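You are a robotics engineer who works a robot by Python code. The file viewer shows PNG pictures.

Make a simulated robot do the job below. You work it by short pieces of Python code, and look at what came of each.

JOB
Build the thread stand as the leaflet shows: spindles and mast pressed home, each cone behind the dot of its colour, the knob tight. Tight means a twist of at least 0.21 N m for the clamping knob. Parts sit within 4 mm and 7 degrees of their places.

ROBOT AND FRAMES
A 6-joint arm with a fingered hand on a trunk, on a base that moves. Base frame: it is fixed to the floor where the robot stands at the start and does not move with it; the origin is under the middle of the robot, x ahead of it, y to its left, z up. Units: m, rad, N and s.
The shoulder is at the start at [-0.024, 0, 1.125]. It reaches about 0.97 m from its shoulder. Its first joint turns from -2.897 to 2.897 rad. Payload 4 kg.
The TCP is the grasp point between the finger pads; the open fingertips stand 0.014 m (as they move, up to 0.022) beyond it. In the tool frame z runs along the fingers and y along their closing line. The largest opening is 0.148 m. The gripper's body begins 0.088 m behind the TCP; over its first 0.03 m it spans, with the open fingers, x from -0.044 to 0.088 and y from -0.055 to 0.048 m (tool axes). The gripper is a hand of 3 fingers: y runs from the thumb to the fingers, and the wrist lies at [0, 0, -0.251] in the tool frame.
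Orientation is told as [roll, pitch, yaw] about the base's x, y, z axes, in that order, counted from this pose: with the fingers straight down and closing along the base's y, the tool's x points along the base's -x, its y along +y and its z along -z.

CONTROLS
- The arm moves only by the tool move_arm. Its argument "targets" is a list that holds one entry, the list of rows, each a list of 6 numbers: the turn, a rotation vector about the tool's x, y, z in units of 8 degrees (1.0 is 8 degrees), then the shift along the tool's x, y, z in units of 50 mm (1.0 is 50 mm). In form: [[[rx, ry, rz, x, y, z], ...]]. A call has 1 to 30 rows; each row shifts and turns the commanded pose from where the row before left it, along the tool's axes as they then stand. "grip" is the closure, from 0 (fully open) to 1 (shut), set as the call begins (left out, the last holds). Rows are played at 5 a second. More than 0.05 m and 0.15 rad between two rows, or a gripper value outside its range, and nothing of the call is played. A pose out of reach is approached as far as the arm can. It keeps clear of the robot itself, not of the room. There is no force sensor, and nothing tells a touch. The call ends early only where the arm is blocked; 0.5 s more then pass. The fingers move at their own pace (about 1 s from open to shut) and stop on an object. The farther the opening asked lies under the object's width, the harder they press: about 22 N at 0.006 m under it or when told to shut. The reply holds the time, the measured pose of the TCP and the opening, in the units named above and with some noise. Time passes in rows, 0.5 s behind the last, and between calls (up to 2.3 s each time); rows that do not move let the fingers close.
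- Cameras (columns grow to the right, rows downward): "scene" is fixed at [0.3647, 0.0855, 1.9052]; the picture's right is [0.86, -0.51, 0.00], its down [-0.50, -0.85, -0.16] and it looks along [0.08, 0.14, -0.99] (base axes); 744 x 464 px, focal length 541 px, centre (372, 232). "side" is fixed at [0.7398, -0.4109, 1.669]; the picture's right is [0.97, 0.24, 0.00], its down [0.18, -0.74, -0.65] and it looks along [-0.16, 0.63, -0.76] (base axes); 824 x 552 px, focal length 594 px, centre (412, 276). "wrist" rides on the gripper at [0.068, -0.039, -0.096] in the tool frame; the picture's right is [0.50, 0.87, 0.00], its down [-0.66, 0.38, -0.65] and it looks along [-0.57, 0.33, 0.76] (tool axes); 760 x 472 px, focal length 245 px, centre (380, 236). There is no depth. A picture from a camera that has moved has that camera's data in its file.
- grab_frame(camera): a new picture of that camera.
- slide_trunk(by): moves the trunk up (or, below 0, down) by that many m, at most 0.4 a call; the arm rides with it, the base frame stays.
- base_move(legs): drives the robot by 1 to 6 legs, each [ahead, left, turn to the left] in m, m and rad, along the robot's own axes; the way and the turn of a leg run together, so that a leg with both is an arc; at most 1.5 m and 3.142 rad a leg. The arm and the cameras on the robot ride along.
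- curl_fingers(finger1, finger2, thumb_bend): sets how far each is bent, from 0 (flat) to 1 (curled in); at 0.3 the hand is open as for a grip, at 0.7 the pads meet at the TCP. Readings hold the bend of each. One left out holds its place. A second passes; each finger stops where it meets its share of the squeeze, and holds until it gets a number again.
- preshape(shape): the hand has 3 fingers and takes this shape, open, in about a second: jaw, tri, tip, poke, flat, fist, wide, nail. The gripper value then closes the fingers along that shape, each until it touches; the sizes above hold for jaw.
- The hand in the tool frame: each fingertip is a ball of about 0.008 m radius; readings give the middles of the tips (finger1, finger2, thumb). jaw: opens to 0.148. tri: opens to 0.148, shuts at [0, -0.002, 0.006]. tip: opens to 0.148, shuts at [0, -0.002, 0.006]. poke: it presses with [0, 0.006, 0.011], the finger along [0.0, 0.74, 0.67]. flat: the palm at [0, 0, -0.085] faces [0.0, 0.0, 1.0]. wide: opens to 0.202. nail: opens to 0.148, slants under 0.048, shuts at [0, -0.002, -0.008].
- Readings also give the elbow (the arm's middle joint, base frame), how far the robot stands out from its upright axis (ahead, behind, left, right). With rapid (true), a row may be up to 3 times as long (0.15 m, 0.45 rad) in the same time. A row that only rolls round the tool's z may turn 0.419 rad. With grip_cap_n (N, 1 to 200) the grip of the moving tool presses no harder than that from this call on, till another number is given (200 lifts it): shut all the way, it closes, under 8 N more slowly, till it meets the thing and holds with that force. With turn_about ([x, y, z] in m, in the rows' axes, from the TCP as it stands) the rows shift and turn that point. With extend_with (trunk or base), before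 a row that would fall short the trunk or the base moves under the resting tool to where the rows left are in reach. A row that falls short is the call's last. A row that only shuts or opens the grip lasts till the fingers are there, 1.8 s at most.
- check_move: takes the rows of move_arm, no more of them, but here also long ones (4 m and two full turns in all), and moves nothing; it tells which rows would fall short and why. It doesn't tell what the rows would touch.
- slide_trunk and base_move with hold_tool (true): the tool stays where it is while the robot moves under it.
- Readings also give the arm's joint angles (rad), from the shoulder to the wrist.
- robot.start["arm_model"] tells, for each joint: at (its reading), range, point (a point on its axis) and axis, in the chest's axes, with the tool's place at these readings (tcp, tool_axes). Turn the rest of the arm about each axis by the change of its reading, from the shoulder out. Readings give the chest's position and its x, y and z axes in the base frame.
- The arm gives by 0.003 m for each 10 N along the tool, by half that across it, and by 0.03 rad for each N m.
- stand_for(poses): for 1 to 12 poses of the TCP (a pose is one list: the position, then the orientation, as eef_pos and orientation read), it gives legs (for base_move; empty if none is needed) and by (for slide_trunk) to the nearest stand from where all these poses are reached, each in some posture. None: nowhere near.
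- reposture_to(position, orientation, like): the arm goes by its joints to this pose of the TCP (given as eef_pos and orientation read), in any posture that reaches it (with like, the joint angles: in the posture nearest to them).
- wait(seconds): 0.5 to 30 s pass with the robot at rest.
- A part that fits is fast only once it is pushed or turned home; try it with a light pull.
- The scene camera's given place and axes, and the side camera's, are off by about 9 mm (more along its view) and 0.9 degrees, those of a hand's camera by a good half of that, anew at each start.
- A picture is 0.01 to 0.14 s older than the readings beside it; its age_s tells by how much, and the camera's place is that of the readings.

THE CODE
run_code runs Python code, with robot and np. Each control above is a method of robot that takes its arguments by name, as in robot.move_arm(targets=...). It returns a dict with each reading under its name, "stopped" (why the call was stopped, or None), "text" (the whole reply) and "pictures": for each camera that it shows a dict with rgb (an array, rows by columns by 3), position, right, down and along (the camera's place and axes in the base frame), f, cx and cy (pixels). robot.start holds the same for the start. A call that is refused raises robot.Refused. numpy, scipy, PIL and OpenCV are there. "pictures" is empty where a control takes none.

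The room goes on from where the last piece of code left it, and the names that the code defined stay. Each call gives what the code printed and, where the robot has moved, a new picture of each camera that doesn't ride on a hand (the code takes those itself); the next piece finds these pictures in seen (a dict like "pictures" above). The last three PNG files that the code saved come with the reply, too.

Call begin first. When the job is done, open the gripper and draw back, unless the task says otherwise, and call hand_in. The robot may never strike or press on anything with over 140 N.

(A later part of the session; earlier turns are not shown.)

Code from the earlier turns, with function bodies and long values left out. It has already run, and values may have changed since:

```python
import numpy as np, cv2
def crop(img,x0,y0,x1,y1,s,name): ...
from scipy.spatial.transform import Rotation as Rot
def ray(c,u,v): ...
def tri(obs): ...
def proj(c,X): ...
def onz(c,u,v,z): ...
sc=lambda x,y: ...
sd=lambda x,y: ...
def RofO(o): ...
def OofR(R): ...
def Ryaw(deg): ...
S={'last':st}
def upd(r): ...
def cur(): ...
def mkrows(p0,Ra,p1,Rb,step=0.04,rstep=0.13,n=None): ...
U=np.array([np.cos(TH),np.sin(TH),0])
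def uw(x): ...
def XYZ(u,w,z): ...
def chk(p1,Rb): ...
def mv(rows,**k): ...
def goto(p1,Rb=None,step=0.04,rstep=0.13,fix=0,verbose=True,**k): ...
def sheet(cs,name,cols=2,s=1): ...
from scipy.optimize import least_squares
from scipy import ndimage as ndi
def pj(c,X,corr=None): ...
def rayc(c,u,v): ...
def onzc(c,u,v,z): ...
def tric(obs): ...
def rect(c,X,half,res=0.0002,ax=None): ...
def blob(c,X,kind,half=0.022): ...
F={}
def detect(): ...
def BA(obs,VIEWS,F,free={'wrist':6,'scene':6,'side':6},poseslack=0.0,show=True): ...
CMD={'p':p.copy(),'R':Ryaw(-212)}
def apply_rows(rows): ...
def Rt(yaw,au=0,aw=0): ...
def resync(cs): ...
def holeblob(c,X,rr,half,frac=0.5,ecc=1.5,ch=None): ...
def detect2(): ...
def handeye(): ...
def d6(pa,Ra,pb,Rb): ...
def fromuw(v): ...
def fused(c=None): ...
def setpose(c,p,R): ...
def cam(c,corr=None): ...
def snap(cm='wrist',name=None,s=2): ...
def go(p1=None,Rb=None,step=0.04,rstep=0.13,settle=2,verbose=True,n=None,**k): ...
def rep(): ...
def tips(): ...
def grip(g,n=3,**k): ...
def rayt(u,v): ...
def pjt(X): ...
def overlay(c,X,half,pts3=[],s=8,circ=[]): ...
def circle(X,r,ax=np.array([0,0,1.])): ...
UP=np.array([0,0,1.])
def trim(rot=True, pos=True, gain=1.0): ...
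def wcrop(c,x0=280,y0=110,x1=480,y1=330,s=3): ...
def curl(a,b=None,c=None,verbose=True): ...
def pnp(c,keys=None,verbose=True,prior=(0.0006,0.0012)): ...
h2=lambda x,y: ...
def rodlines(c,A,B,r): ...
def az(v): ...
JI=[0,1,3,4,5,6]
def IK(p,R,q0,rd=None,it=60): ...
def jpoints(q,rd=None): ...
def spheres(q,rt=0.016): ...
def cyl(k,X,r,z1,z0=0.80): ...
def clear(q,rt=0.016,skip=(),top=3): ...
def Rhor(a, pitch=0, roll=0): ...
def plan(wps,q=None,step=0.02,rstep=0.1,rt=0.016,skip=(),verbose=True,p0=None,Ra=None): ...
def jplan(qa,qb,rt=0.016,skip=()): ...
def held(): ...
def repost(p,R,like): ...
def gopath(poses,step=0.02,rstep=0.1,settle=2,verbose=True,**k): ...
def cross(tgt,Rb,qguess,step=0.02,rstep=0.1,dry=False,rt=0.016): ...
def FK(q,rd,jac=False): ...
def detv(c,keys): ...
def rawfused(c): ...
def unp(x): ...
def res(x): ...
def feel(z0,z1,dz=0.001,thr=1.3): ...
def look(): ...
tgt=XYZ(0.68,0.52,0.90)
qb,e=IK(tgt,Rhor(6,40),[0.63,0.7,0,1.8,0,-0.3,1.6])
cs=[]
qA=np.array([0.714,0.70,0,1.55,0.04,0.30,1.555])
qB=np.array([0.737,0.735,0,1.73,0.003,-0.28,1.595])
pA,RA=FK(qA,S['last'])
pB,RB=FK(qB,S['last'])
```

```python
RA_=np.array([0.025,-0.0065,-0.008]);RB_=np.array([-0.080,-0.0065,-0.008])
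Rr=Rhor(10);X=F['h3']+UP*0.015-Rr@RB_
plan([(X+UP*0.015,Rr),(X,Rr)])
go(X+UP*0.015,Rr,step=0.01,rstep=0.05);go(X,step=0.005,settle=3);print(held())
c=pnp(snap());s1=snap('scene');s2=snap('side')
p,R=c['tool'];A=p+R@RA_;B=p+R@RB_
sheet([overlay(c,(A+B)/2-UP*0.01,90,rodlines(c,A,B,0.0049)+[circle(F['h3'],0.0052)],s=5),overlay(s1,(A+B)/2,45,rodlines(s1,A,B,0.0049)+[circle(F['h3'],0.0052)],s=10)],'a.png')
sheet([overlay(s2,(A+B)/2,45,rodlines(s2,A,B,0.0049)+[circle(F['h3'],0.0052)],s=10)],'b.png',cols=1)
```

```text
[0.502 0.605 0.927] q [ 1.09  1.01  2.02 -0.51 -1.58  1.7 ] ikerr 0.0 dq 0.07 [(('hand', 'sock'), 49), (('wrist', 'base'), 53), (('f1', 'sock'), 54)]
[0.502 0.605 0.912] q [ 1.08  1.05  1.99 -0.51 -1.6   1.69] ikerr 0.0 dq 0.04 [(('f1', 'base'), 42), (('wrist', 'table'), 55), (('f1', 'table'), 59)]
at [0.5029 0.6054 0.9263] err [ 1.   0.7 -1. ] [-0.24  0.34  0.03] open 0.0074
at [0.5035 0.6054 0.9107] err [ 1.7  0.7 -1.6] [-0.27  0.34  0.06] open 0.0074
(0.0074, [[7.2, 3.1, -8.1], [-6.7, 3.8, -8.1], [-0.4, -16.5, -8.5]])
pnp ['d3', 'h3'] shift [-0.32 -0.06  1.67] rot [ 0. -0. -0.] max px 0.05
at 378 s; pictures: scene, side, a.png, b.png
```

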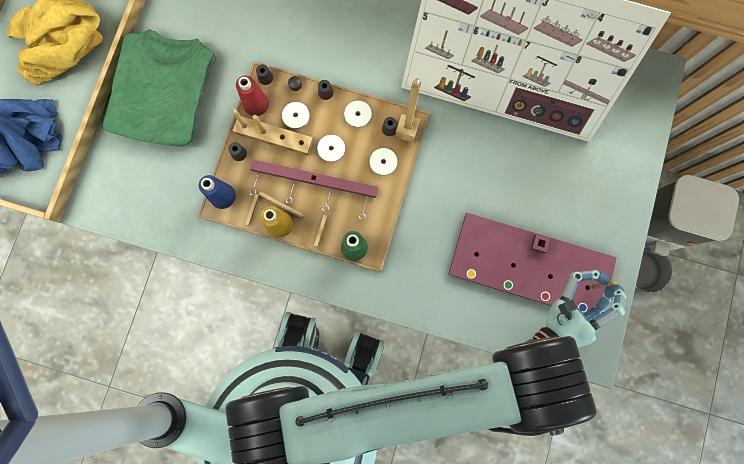

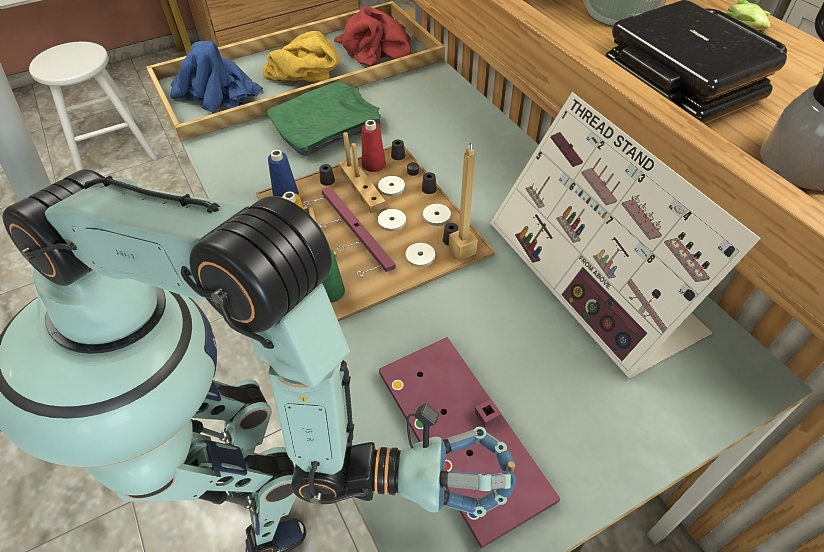

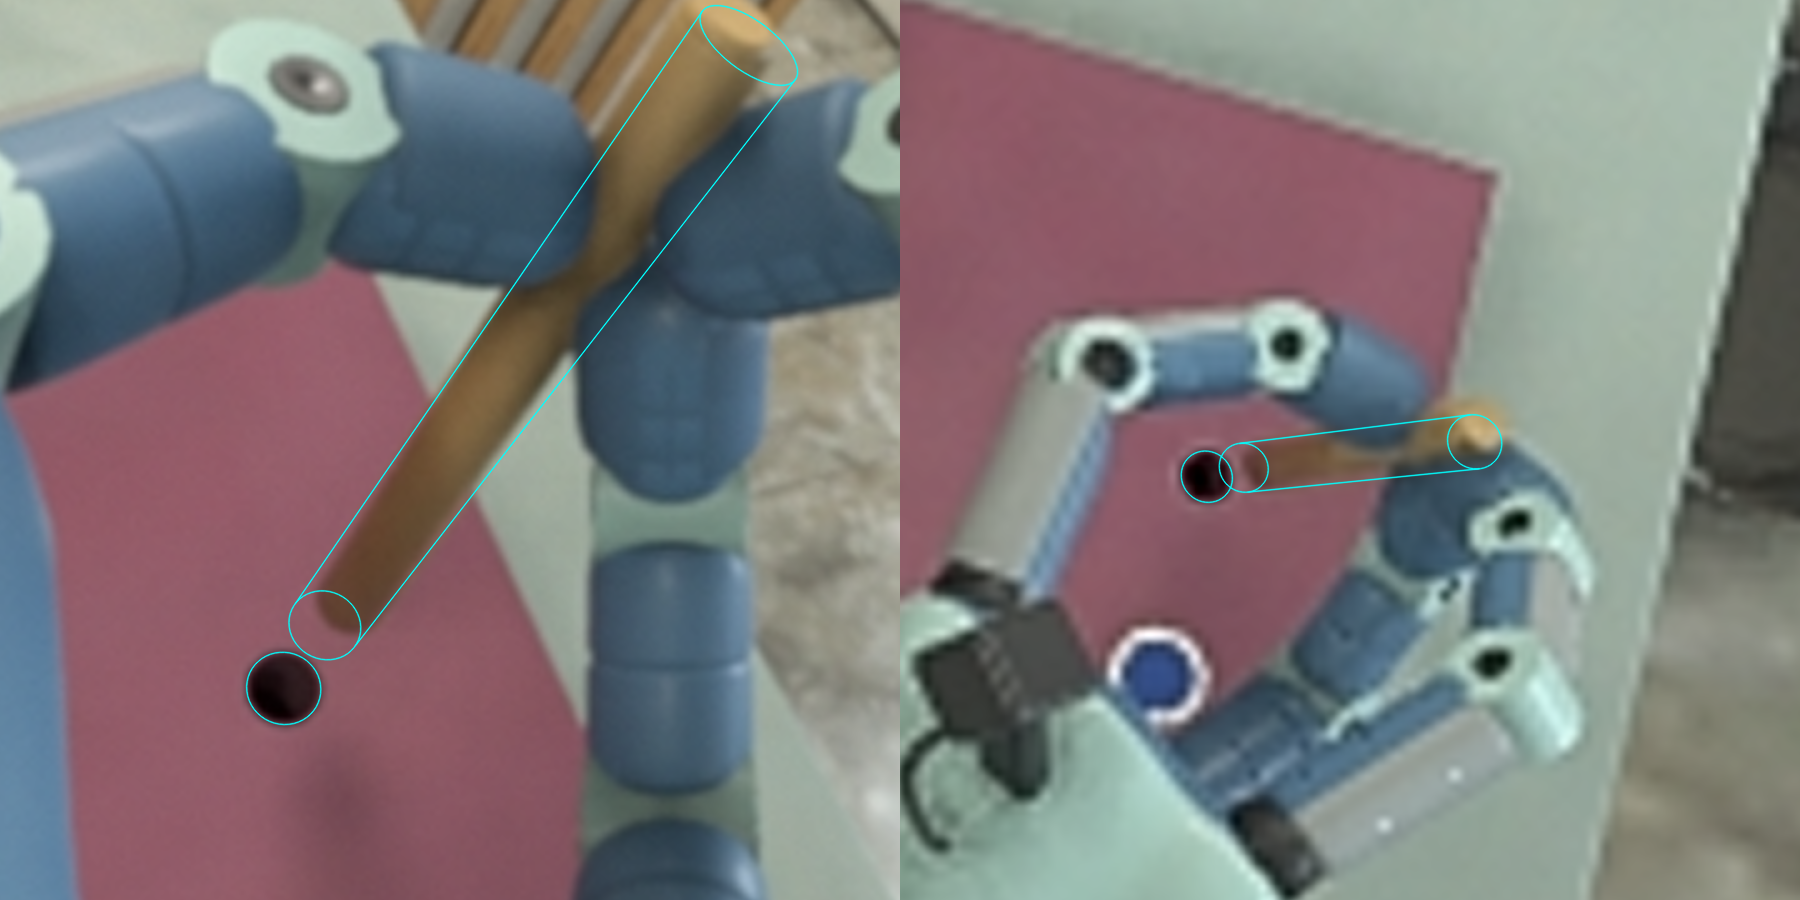

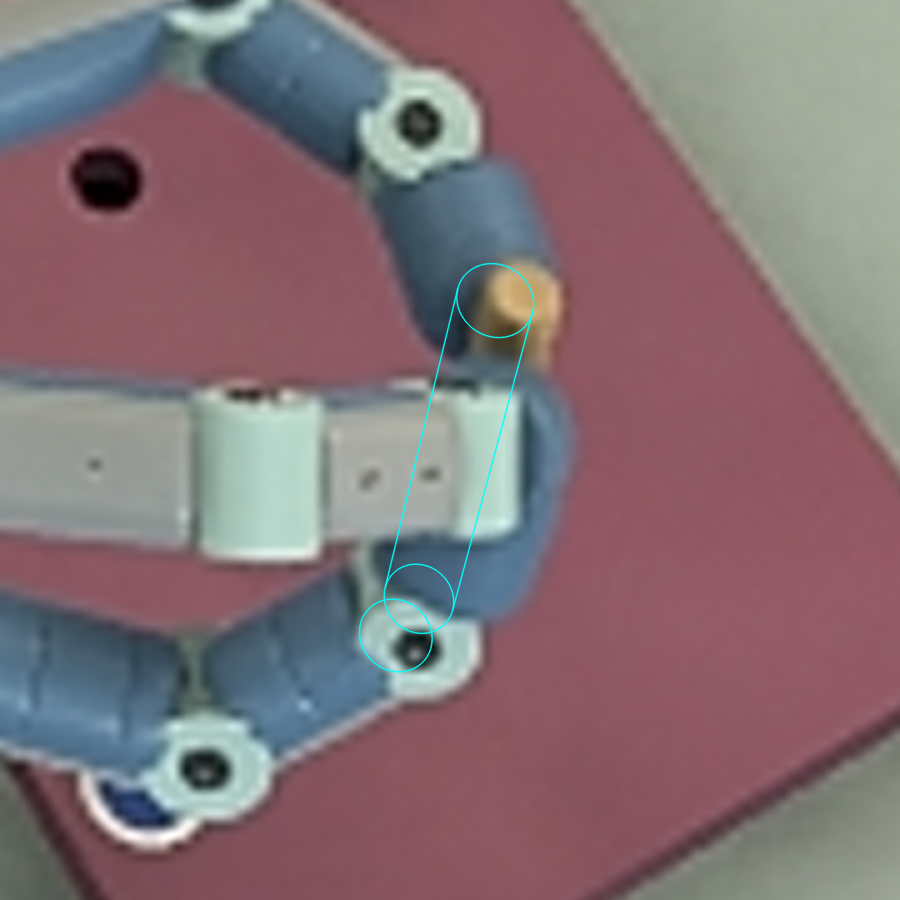

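```python
from scipy.spatial import ConvexHull
def rodpts(A,B,r=0.0048,ch=0.0013):
    d=(B-A)/np.linalg.norm(B-A)
    return np.concatenate([circle(A,r-ch,d),circle(A+d*ch,r,d),circle(B-d*ch,r,d),circle(B,r-ch,d)])
def hullsamples(uv,sp=1.0):
    h=ConvexHull(uv).vertices;P=uv[h];out=[]
    for i in range(len(h)):
        a,b=P[i],P[(i+1)%len(h)];L=np.linalg.norm(b-a)
        if L<1e-6: continue
        n=np.array([(b-a)[1],-(b-a)[0]])/L;m=max(1,int(L/sp))
        for t in (np.arange(m)+.5)/m: out.append((h[i],h[(i+1)%len(h)],t,n,min(1,L/m/sp)))
    return out
def samp(img,uv): return np.stack([ndi.map_coordinates(img[...,k].astype(float),[uv[...,1],uv[...,0]],order=1,mode='nearest') for k in range(3)],-1)
def iswood(c): 
    s=c.sum()+1e-6;return (c[0]-c[2])/s>0.14 and (c[1]-c[2])/s>0.045 and c[0]>c[1]
def isfinger(c): return c[2]>c[0]+4
def edges(c,uv,rng,inside=iswood,bad=isfinger,din=1.8):
    out=[];ts=np.arange(-rng-din,rng+din+.01,0.25)
    for i,j,t,n,w in hullsamples(uv):
        q=uv[i]*(1-t)+uv[j]*t;pr=samp(c['rgb'],q+ts[:,None]*n)
        s=pr.sum(1,keepdims=True)+30;g=np.linalg.norm(np.gradient(pr,axis=0),axis=1)/s[:,0]*3+np.linalg.norm(np.gradient(pr/s,axis=0),axis=1)*6
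        m=int(din/0.25);best=None
        for k in range(m,len(ts)-m):
            if g[k]>=g[k-1] and g[k]>=g[k+1] and inside(pr[k-m]) and not inside(pr[k+m]) and not bad(pr[k+m]):
                if best is None or g[k]>g[best]: best=k
        if best is None: continue
        a,b=pr[best-m],pr[best+m]
        if np.linalg.norm(a-b)<18: continue
        f=(pr[best-m:best+m+1]-a)@(b-a)/((b-a)@(b-a));e=ts[best+m]-np.trapezoid(np.clip(f,0,1),dx=0.25)
        out.append((i,j,t,n,q+e*n,np.sqrt(w)))
    return out
def fitshape(cams,shape,x0,prior,rngs=(5,3,2,1.5),sig=0.25,**k):
    x=np.array(x0,float)
    for rng in rngs:
        ED=[edges(c,pj(c,shape(x)),rng if c['cam']=='wrist' else min(rng,2.5),**k) for c in cams]
        def res(x):
            P=shape(x);r=[]
            for c,ed in zip(cams,ED):
                uv=pj(c,P);r+=[w*((uv[i]*(1-t)+uv[j]*t-e)@n)/sig for i,j,t,n,e,w in ed]
            return np.r_[r,prior(x)]
        s=least_squares(res,x,x_scale=0.001,loss='cauchy',f_scale=1.5);x=s.x
    cov=np.linalg.inv(s.jac.T@s.jac)
    return x,[len(e) for e in ED],np.sqrt(np.diag(cov)),ED
def hull3(c,P):
    h=ConvexHull(pj(c,P)).vertices;return P[np.r_[h,h[0]]]
def fitrod(c,others,A0,B0,gp=None,name='a.png',rngs=(5,3,2,1.5)):
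    p,R=c['tool'];sh=lambda x:rodpts(p+R@x[:3],p+R@x[3:6],x[6])
    def prior(x):
        r=[(np.linalg.norm(x[:3]-x[3:6])-0.105)/0.0001,(x[6]-0.0048)/0.0001]+list((x[:6]-np.r_[A0,B0])/0.006)
        if gp is not None:
            t=(0-x[0])/(x[3]-x[0]);r+=list(((x[:3]+(x[3:6]-x[:3])*t)[1:]-gp)/0.001)
        return r
    x,n,sd,ED=fitshape([c]+others,sh,np.r_[A0,B0,0.0048],prior,rngs)
    A,B=p+R@x[:3],p+R@x[3:6];d=(A-B)/np.linalg.norm(A-B)
    print('tool A',np.round(x[:3]*1000,1),'B',np.round(x[3:6]*1000,1),'r',round(x[6]*1000,2),'n',n,'sd',np.round(sd[:6]*1000,2))
    print('world B',uw(B),'tilt deg',np.round(np.degrees(uw(d)[:2]),2))
    if name: sheet([overlay(cc_,(A+B)/2,80 if cc_['cam']=='wrist' else 32,[hull3(cc_,sh(x))]+[circle(F[h],0.0052) for h in('h0','h1','h2','h3')],s=4 if cc_['cam']=='wrist' else 10) for cc_ in [c]+others],name,cols=3)
    return x[:3],x[3:6]
RA_,RB_=fitrod(c,[s1,s2],np.array([0.026,-0.0075,-0.0055]),np.array([-0.079,-0.0065,-0.005]),gp=[-0.0067,-0.007])
```

```text
tool A [25.2 -7.4 -3.9] B [-79.7  -4.2  -4.7] r 4.59 n [213, 62, 27] sd [0.07 0.05 0.12 0.12 0.05 0.1 ]
world B [0.5017 0.5997 0.8328] tilt deg [ 0.93 -1.48]
at 378 s; pictures: a.png
```

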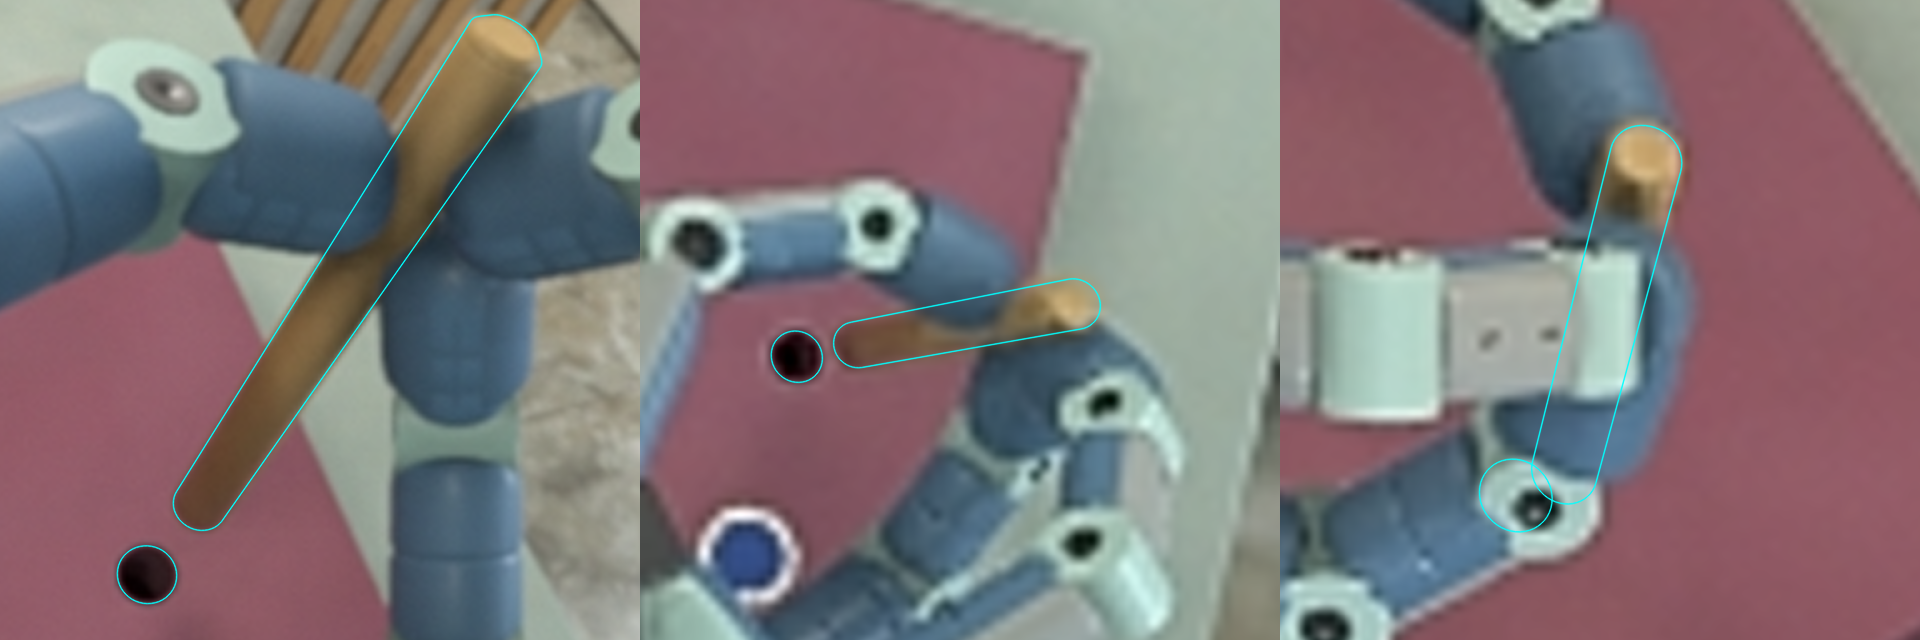

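```python
def align(c,At,Bt,target,axis=UP,rot=True,step=0.004,**k):
    p,R=c['tool'];d=R@(At-Bt);d/=np.linalg.norm(d);v=np.cross(d,axis)
    D=Rot.from_rotvec(v/np.linalg.norm(v)*np.arcsin(np.linalg.norm(v))).as_matrix() if rot else np.eye(3)
    Rn_=D@R;pn=target-Rn_@Bt
    return go(CMD['p']+(pn-p),D@CMD['R'],step=step,rstep=0.02,**k)
align(c,RA_,RB_,F['h3']+UP*0.004,settle=3);print(held())
c=pnp(snap());s1=snap('scene');s2=snap('side')
RA_,RB_=fitrod(c,[s1,s2],RA_,RB_,rngs=(2,1.5,1.5));print('tip-hole',np.round(uw(c['tool'][0]+c['tool'][1]@RB_-F['h3'])*1000,2))
```

```text
at [0.4989 0.6022 0.8985] err [ 1.4  0.3 -2.1] [ 0.11 -0.06  0.03] open 0.0074
(0.0074, [[7.2, 3.1, -8.1], [-6.7, 3.8, -8.1], [-0.4, -16.5, -8.5]])
pnp ['d3'] shift [0.14 0.8  0.39] rot [-0.01 -0.    0.01] max px 0.01
tool A [25.6 -7.6 -4.6] B [-79.3  -4.5  -5.4] r 4.5 n [177, 62, 25] sd [0.08 0.07 0.13 0.13 0.05 0.11]
world B [0.498  0.5947 0.82  ] tilt deg [0.4  0.36]
tip-hole [-0.72 -0.16  2.65]
at 379 s; pictures: scene, side, a.png
```

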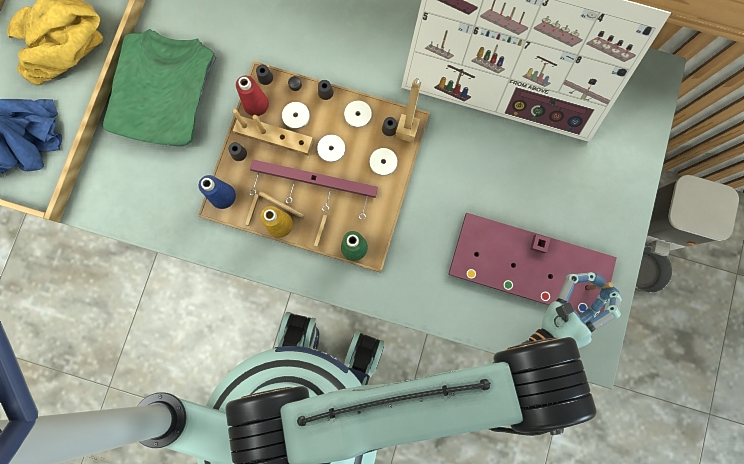

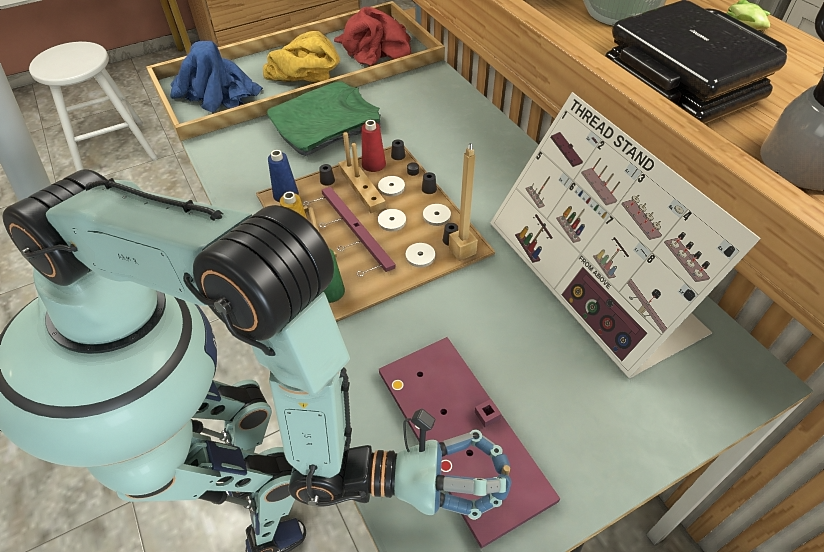

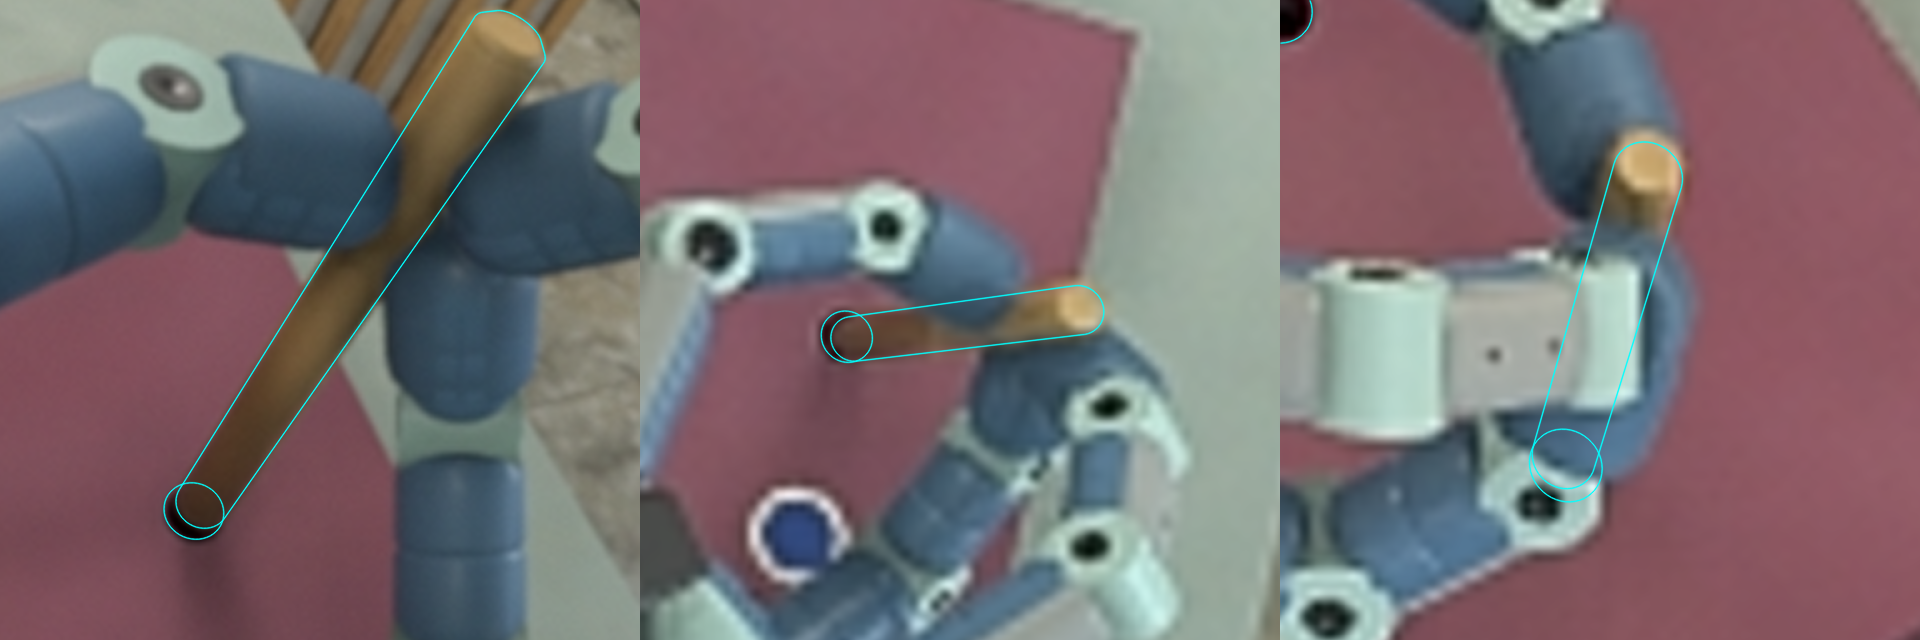

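```python
def shiftof(c0,c1,uv,h=9,m=8):
    u,v=np.round(uv).astype(int);f=lambda c:(c['rgb'][...,0].astype(np.float32)-c['rgb'][...,2])
    t=f(c0)[v-h:v+h+1,u-h:u+h+1];im=f(c1)[v-h-m:v+h+m+1,u-h-m:u+h+m+1]
    r=cv2.matchTemplate(im,t,cv2.TM_CCOEFF_NORMED);j,i=np.unravel_index(r.argmax(),r.shape)
    if 0<i<2*m and 0<j<2*m:
        di=(r[j,i-1]-r[j,i+1])/(2*(r[j,i-1]-2*r[j,i]+r[j,i+1]));dj=(r[j-1,i]-r[j+1,i])/(2*(r[j-1,i]-2*r[j,i]+r[j+1,i]))
    else: di=dj=0
    return np.array([i-m+di,j-m+dj])
def lower(n,dz=0.002,At=None,thr=1.5):
    c0=snap();cs=[c0];e0=d6(*c0['tool'],CMD['p'],CMD['R'])
    for i in range(n):
        go(CMD['p']-UP*dz,step=0.002,verbose=False,settle=1);c=snap();cs.append(c)
        sh=shiftof(c0,c,pjt(RA_ if At is None else At));print(i+1,np.round(d6(*c['tool'],CMD['p'],CMD['R'])-e0,1),'top shift px',np.round(sh,1),S['last']['opening'])
        if np.linalg.norm(sh)>thr: break
    return cs
go(CMD['p']+U*0.0005,step=0.002,settle=1)
cs=lower(7)
sheet([wcrop(c,280,170,440,340,3) for c in cs],'a.png',cols=4)
```

```text
at [0.499  0.6022 0.8985] err [ 0.9  0.3 -2.1] [ 0.11 -0.06  0.01] open 0.0074
1 [-0.1 -0.3  1.  -0.   0.   0.1] top shift px [-0.  0.] 0.0074
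2 [ 1.  -0.6  0.4 -0.   0.   0. ] top shift px [0.2 0.1] 0.0074
3 [ 1.1 -0.9  0.6 -0.   0.   0. ] top shift px [0.2 0.1] 0.0074
4 [ 0.5 -0.5  1.  -0.   0.   0. ] top shift px [0.1 0.1] 0.0074
5 [-0.  -0.5  1.2 -0.   0.1  0. ] top shift px [0.1 0.1] 0.0074
6 [ 0.5 -0.3  0.9 -0.1 -0.   0. ] top shift px [0.1 0.1] 0.0074
7 [ 0.2 -0.5  0.3  0.   0.   0.1] top shift px [0.1 0.1] 0.0074
at 383 s; pictures: scene, side, a.png
```

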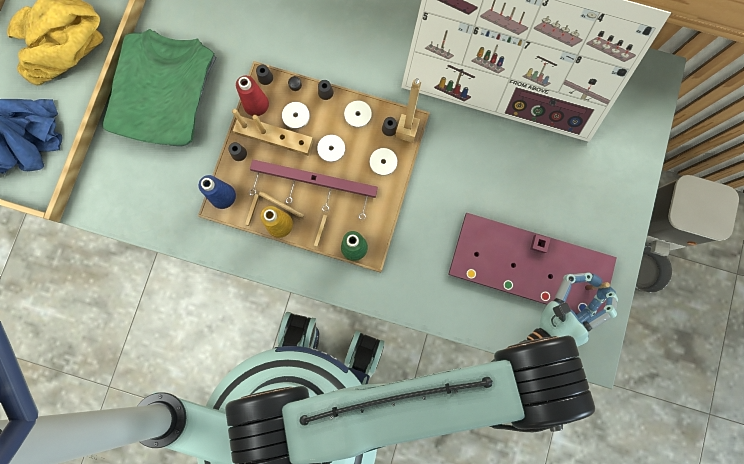

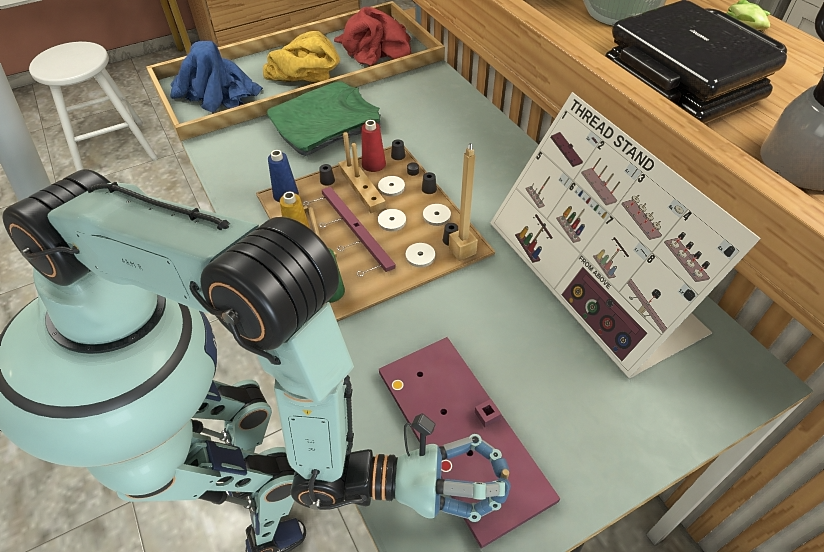

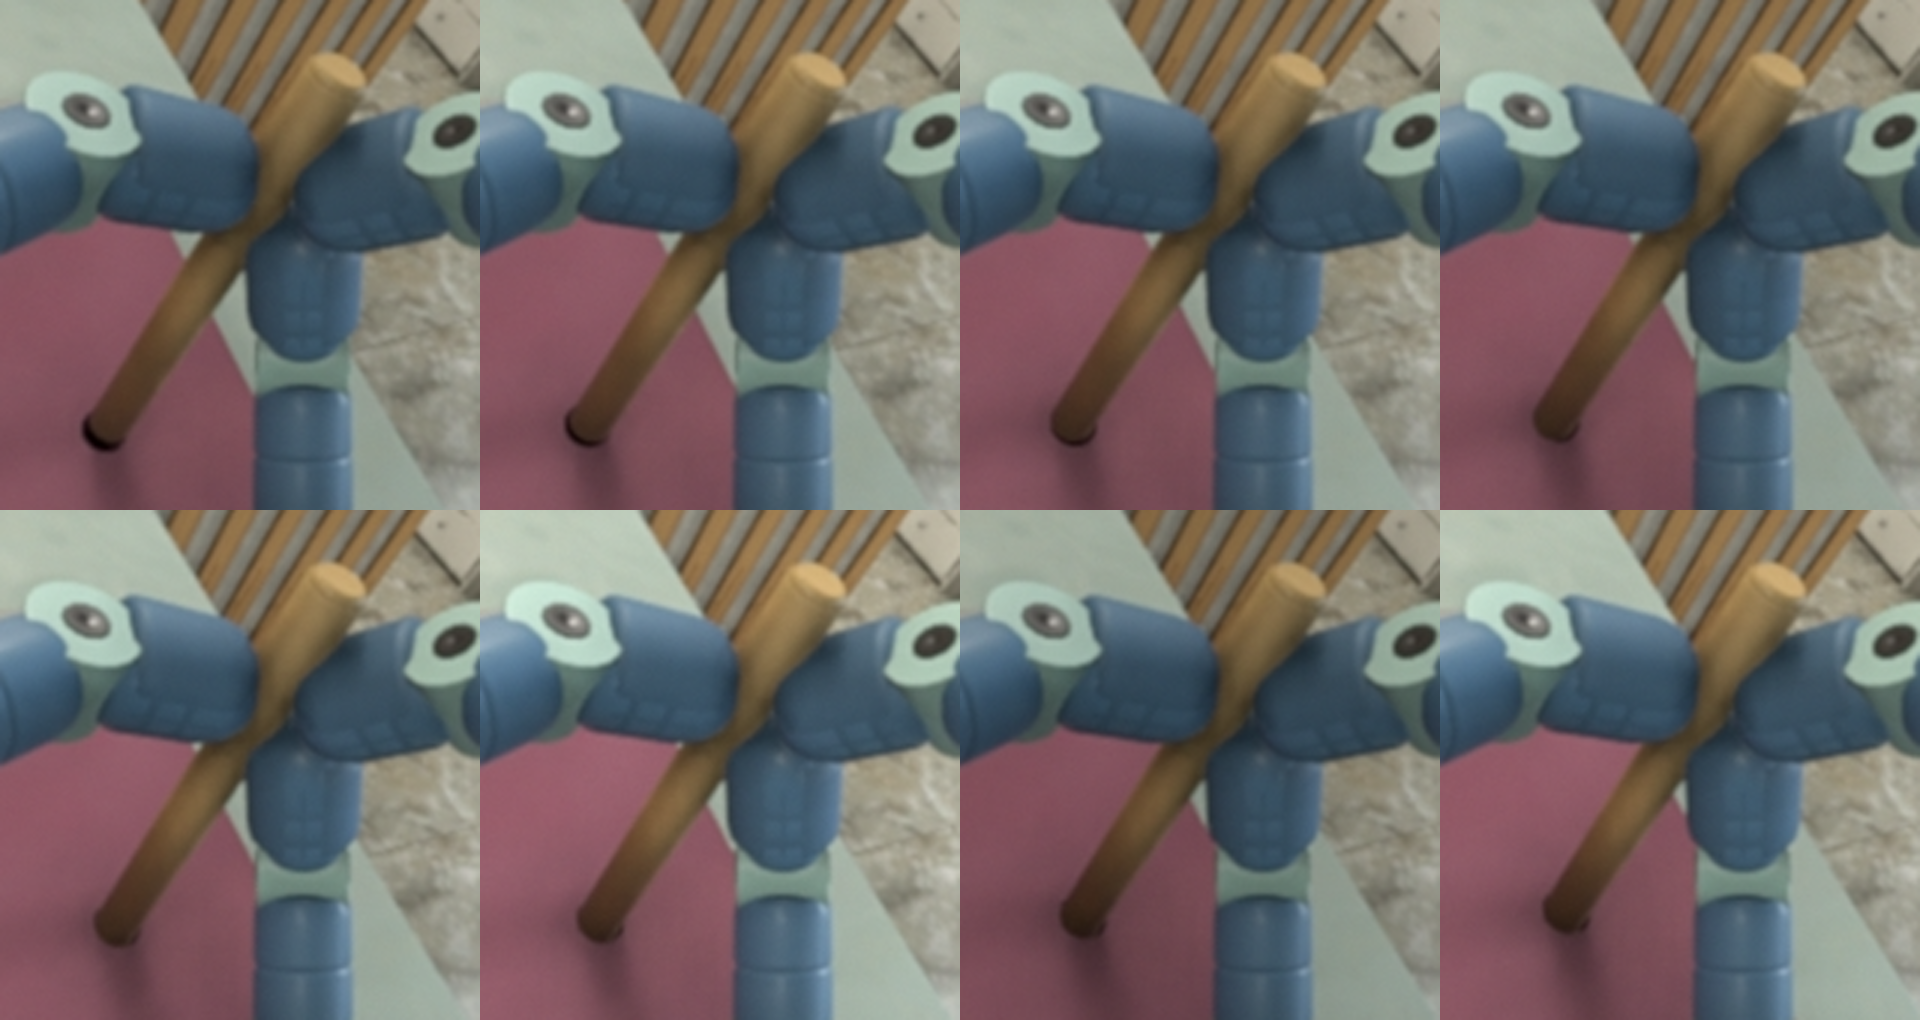

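```python
cs=lower(5,dz=0.001,thr=1.0)
sheet([wcrop(c,280,170,440,340,3) for c in cs],'a.png',cols=4)
c=pnp(cs[-1]);p,R=c['tool'];print(uw(p+R@RA_),uw(p+R@RB_))
```

```text
1 [ 0.4 -0.1  0.4 -0.  -0.   0. ] top shift px [-0.1 -0. ] 0.0074
2 [ 0.9 -0.5  0.1 -0.   0.  -0.1] top shift px [-0.  -0.2] 0.0074
3 [ 0.7 -0.6  1.  -0.   0.  -0. ] top shift px [ 0.6 -1. ] 0.0074
pnp: nothing
[0.4994 0.5935 0.9089] [0.4988 0.5928 0.8039]
at 385 s; pictures: scene, side, a.png
```

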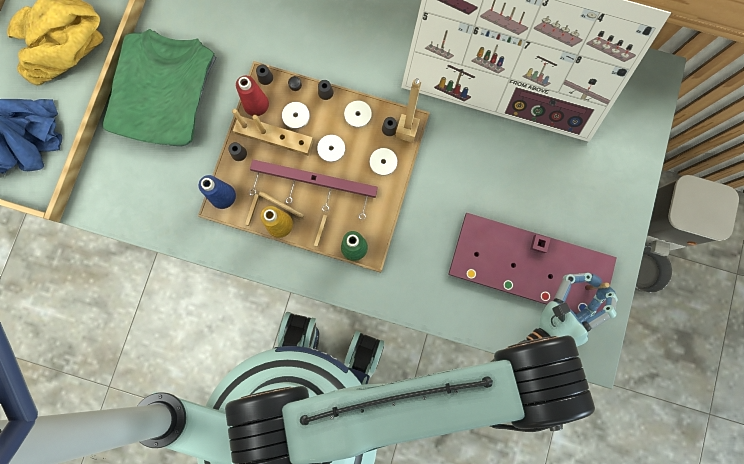

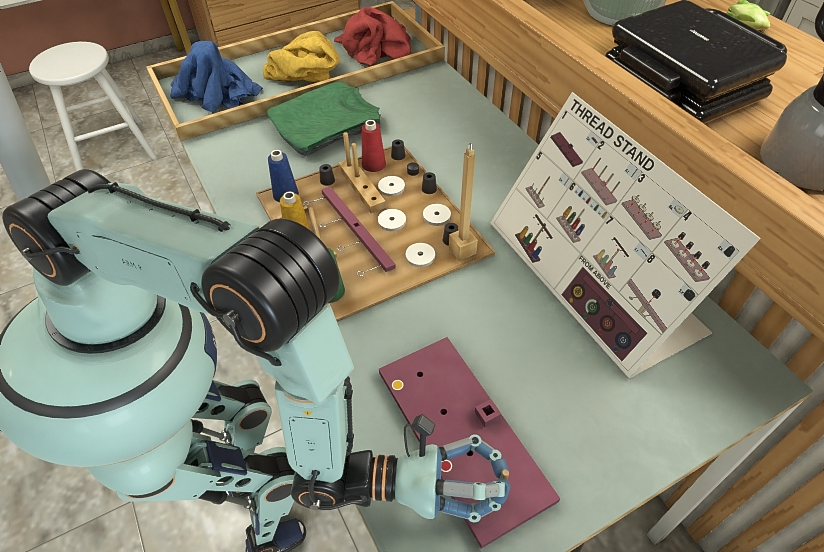

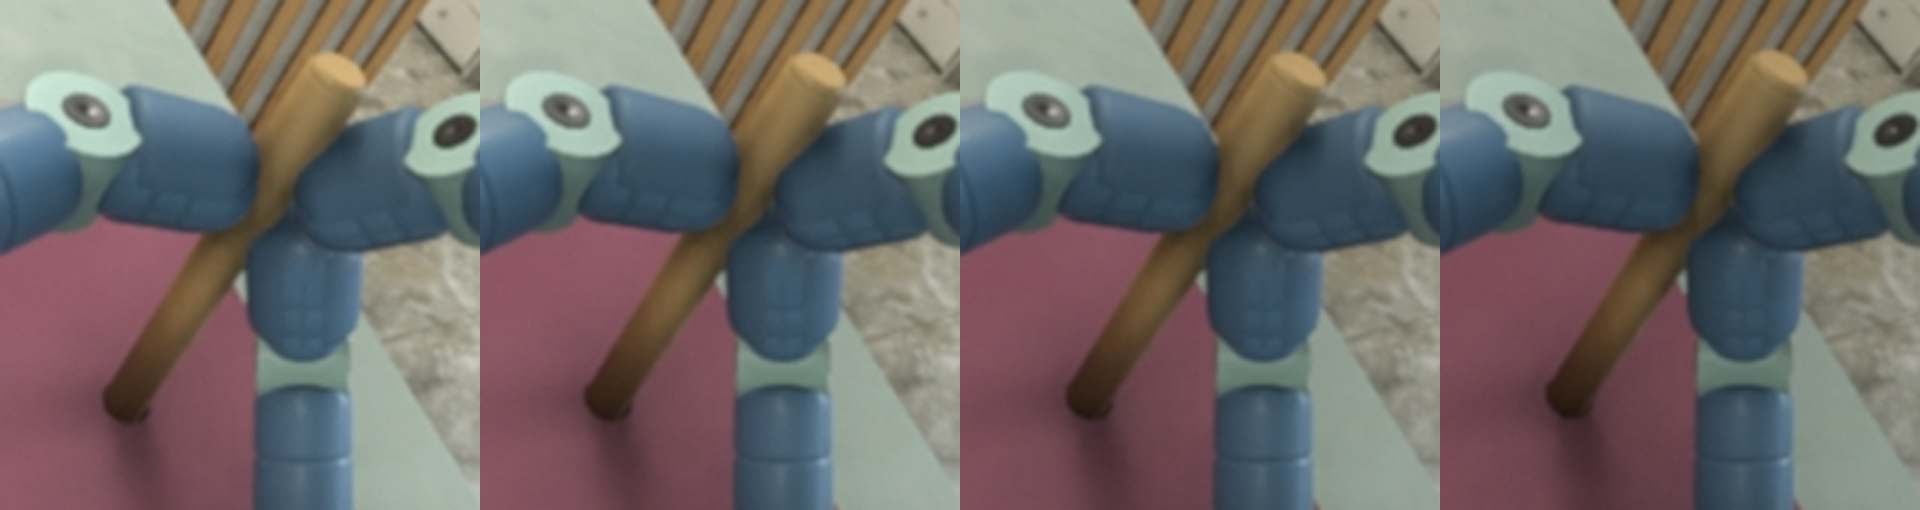

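```python
grip(0.8,n=5)
go(CMD['p']-CMD['R'][:,2]*0.025,step=0.008);c=snap(name='a.png')
go(CMD['p']+UP*0.08,step=0.02)
cyl('P3',F['h3'],0.006,0.912)
for k in ['S2','S1']:
  for a in [90,100,110,120,133]:
    Rr=Rhor(a);X=F[k]-UP*0.023-Rr@np.array([0,-0.0065,-0.009])
    q,e=IK(X,Rr,[0.1,1.0,0,1.9,-1.5,-1.5,1.2]);print(k,a,np.round(q[JI],2),round(e,4),clear(q,rt=0.022,top=3,skip=(k,)))
```

```text
grip 0.8 open 0.0297 bend [0.67, 0.67, 0.55] tips [[20.0, 12.1, -8.5], [-19.2, 11.9, -8.4], [0.2, -23.1, -7.5]]
at [0.4786 0.5888 0.8817] err [ 1.5  0.5 -1.9] [ 0.11 -0.09  0.08] open 0.0297
at [0.4778 0.5892 0.9622] err [ 0.7  0.8 -1.5] [ 0.11 -0.06  0.1 ] open 0.0297
S2 90 [-0.16  1.03  2.13 -0.68 -1.68  1.46] 0.0 [(('wrist', 'G2'), -9), (('wrist', 'G'), -6), (('wrist', 'G3'), 0)]
S2 100 [-0.08  1.03  2.04 -0.92 -1.6   1.51] 0.0 [(('wrist', 'G2'), -12), (('wrist', 'G'), -9), (('wrist', 'G3'), -3)]
S2 110 [-0.03  1.04  1.93 -1.14 -1.55  1.6 ] 0.0 [(('f1', 'rack5'), 4), (('f1', 'rack4'), 4), (('f1', 'rack6'), 6)]
S2 120 [-0.01  1.06  1.79 -1.35 -1.54  1.72] 0.0 [(('f1', 'rack4'), 5), (('f1', 'rack5'), 5), (('f1', 'rack6'), 7)]
S2 133 [ 0.    1.11  1.59 -1.58 -1.57  1.87] 0.0 [(('f1', 'rack4'), 8), (('f1', 'rack5'), 9), (('f1', 'rack6'), 11)]
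S1 90 [-0.26  1.04  2.1  -0.57 -1.66  1.47] 0.0 [(('wrist', 'Y2'), -30), (('wrist', 'Y'), -22), (('wrist', 'Y3'), -21)]
S1 100 [-0.18  1.04  2.02 -0.82 -1.58  1.52] 0.0 [(('f1', 'S2'), -9), (('f1', 'rack2'), 4), (('f1', 'rack3'), 4)]
S1 110 [-0.13  1.05  1.92 -1.05 -1.53  1.61] 0.0 [(('f1', 'S2'), -3), (('f1', 'rack3'), 4), (('f1', 'rack2'), 4)]
S1 120 [-0.09  1.07  1.79 -1.26 -1.51  1.72] 0.0 [(('f1', 'S2'), 3), (('f1', 'R'), 3), (('f1', 'rack2'), 5)]
S1 133 [-0.08  1.11  1.59 -1.51 -1.54  1.88] 0.0 [(('f1', 'R'), -1), (('f1', 'R2'), 4), (('f1', 'rack2'), 8)]
at 389 s; pictures: scene, side, a.png
```

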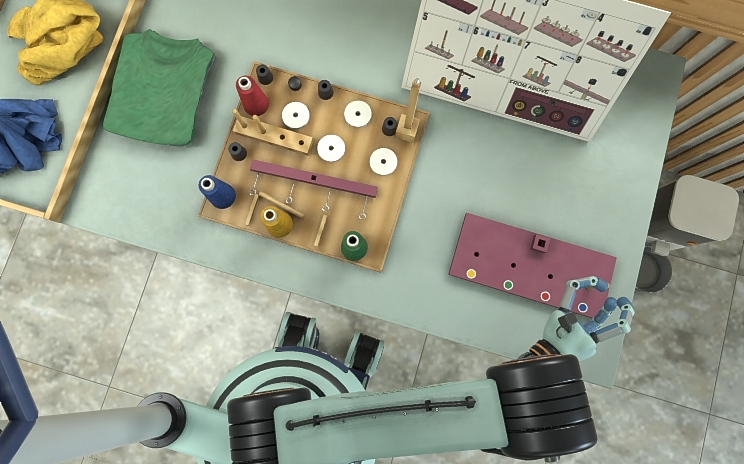

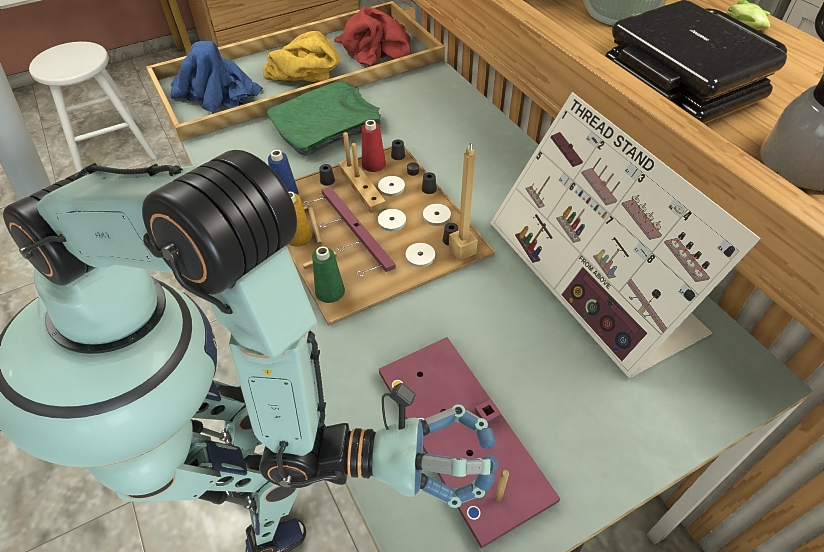

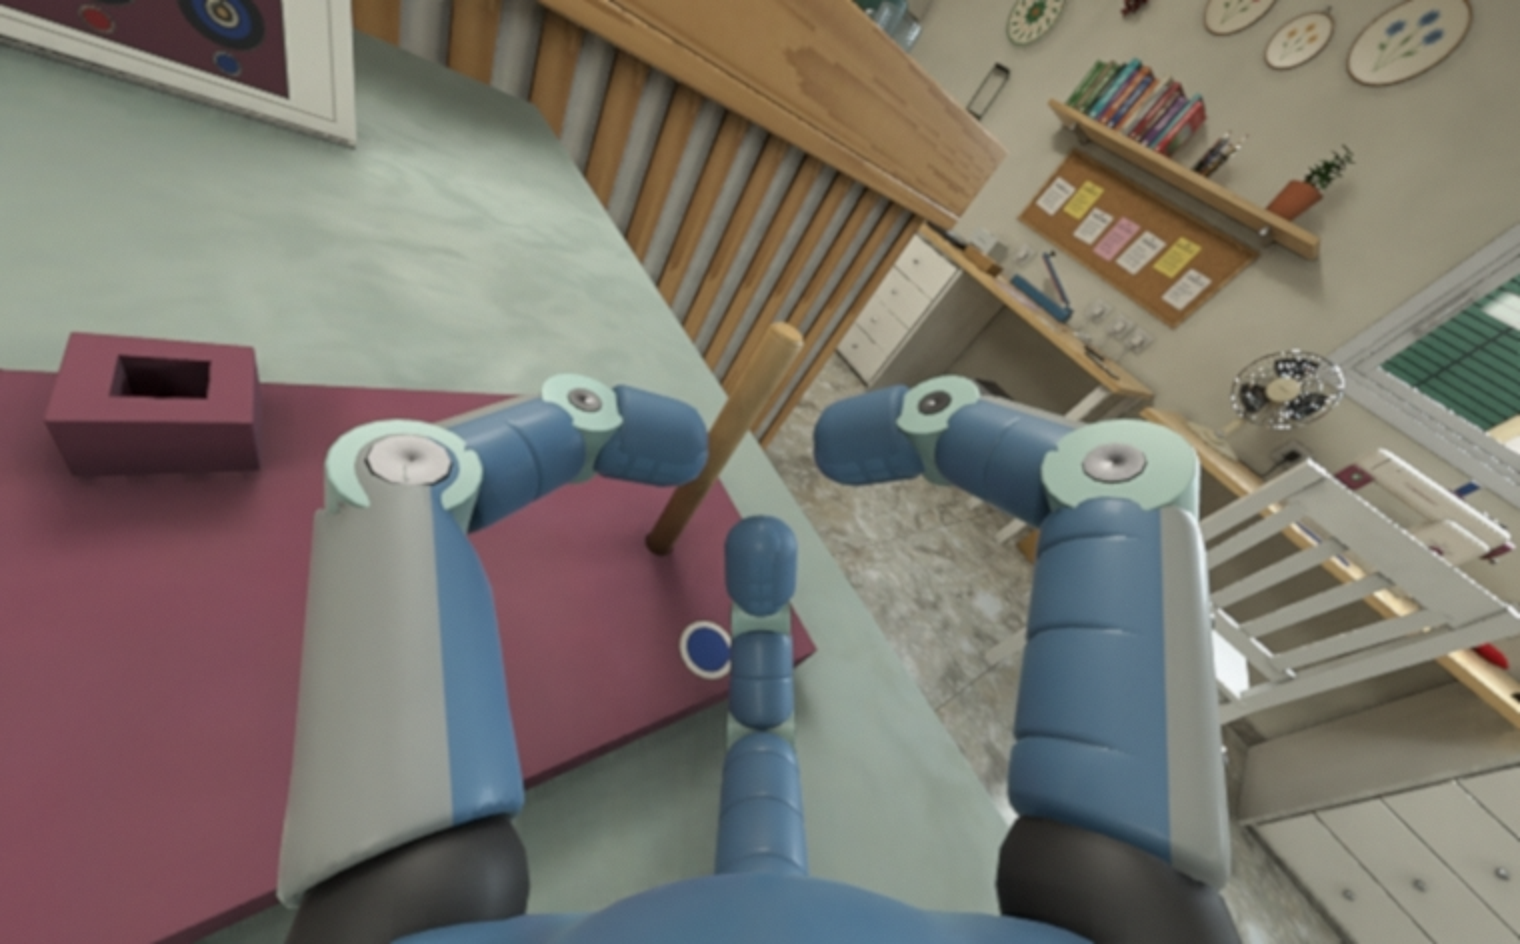

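```python
s2=snap('side');s1=snap('scene');p,R=fused(snap())
def ontool(c,u,v,n,d0):
    o,d=rayc(c,u,v);o=R.T@(o-p);d=R.T@d;n=np.array(n);return (o+d*(d0-o@n)/(d@n))*1000
for nm,uv in {'pip':(458,411),'dip':(481,421.5)}.items(): print(nm,ontool(s2,*uv,[1,0,0],0.008))
for nm,uv in {'pip':(204,230.5),'dip':(292,199.5)}.items():
    o,d=rayt(*uv);print(nm,(o+d*(0.008-o[0])/d[0])*1000)
print(tips()*1000)
SHAPE={'nail':False}
def fingerpts(rt):
    if SHAPE['nail']: return [(0.038,-0.098,0.015),(0.058+(rt-0.022)*0.35,-0.045,0.0125),(0.044+(rt-0.022)*0.85,-0.018,0.010),(rt+0.002,-0.009,0.009)]
    return [(0.038,-0.098,0.015),(0.050+(rt-0.017)*0.27,-0.042-(rt-0.017)*0.1,0.0125),(0.031+(rt-0.017)*0.72,-0.012-(rt-0.017)*0.1,0.010),(rt,0.005,0.008)]
def handspheres(P,R,rt):
    L=[];T=lambda x,y,z:P+R@np.array([x,y,z])
    def seg(nm,a,b,r0,r1,n):
        for s in np.linspace(0,1,n): L.append((nm,a+(b-a)*s,r0+(r1-r0)*s))
    seg('hand',T(0,0,-0.22),T(0,0,-0.16),0.042,0.036,4);seg('hand',T(0,0,-0.145),T(0,0,-0.125),0.038,0.042,2)
    seg('cam',T(0.04,-0.023,-0.14),T(0.078,-0.045,-0.107),0.010,0.018,4)
    for k,a in enumerate(np.radians([30,150,270])):
        e=np.array([np.cos(a),np.sin(a)]);pts_=fingerpts(rt[k] if np.ndim(rt) else rt)
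        for (r0,z0,s0),(r1,z1,s1) in zip(pts_,pts_[1:]): seg('f%d'%k,T(*(e*r0),z0),T(*(e*r1),z1),s0,s1,5)
    return L
def spheres(q,rt=0.016):
    P,R=FK(q,S['last']);jp=jpoints(q);L=[]
    def seg(nm,a,b,r0,r1,n):
        for s in np.linspace(0,1,n): L.append((nm,a+(b-a)*s,r0+(r1-r0)*s))
    seg('fore',jp[3],jp[4],0.07,0.055,4);seg('fore',jp[4],jp[5],0.055,0.042,8);L.append(('wrist',jp[5],0.056))
    return L+handspheres(P,R,rt)
SHAPE['nail']=True
def drawsph(c,X,half,s,L):
    o=cam(c)[0];return overlay(c,X,half,[circle(x,r,(x-o)/np.linalg.norm(x-o)) for nm,x,r in L],s=s)
L=spheres(np.array(S['last']['joint angles']),0.0225)
sheet([drawsph(s2,p-R[:,2]*0.12,130,3.5,L) if False else drawsph(s2,p-R[:,2]*0.12,110,4,L),drawsph(s1,p-R[:,2]*0.1,110,4,L)],'a.png')
```

```text
pip [  8.     -60.3938 -44.9143]
dip [  8.     -47.5424 -15.1598]
pip [  8.     -61.4632 -44.2826]
dip [  8.     -44.4106 -15.3373]
[[ 20.   12.1  -8.5]
 [-19.2  11.9  -8.4]
 [  0.2 -23.1  -7.5]]
at 389 s; pictures: a.png
```

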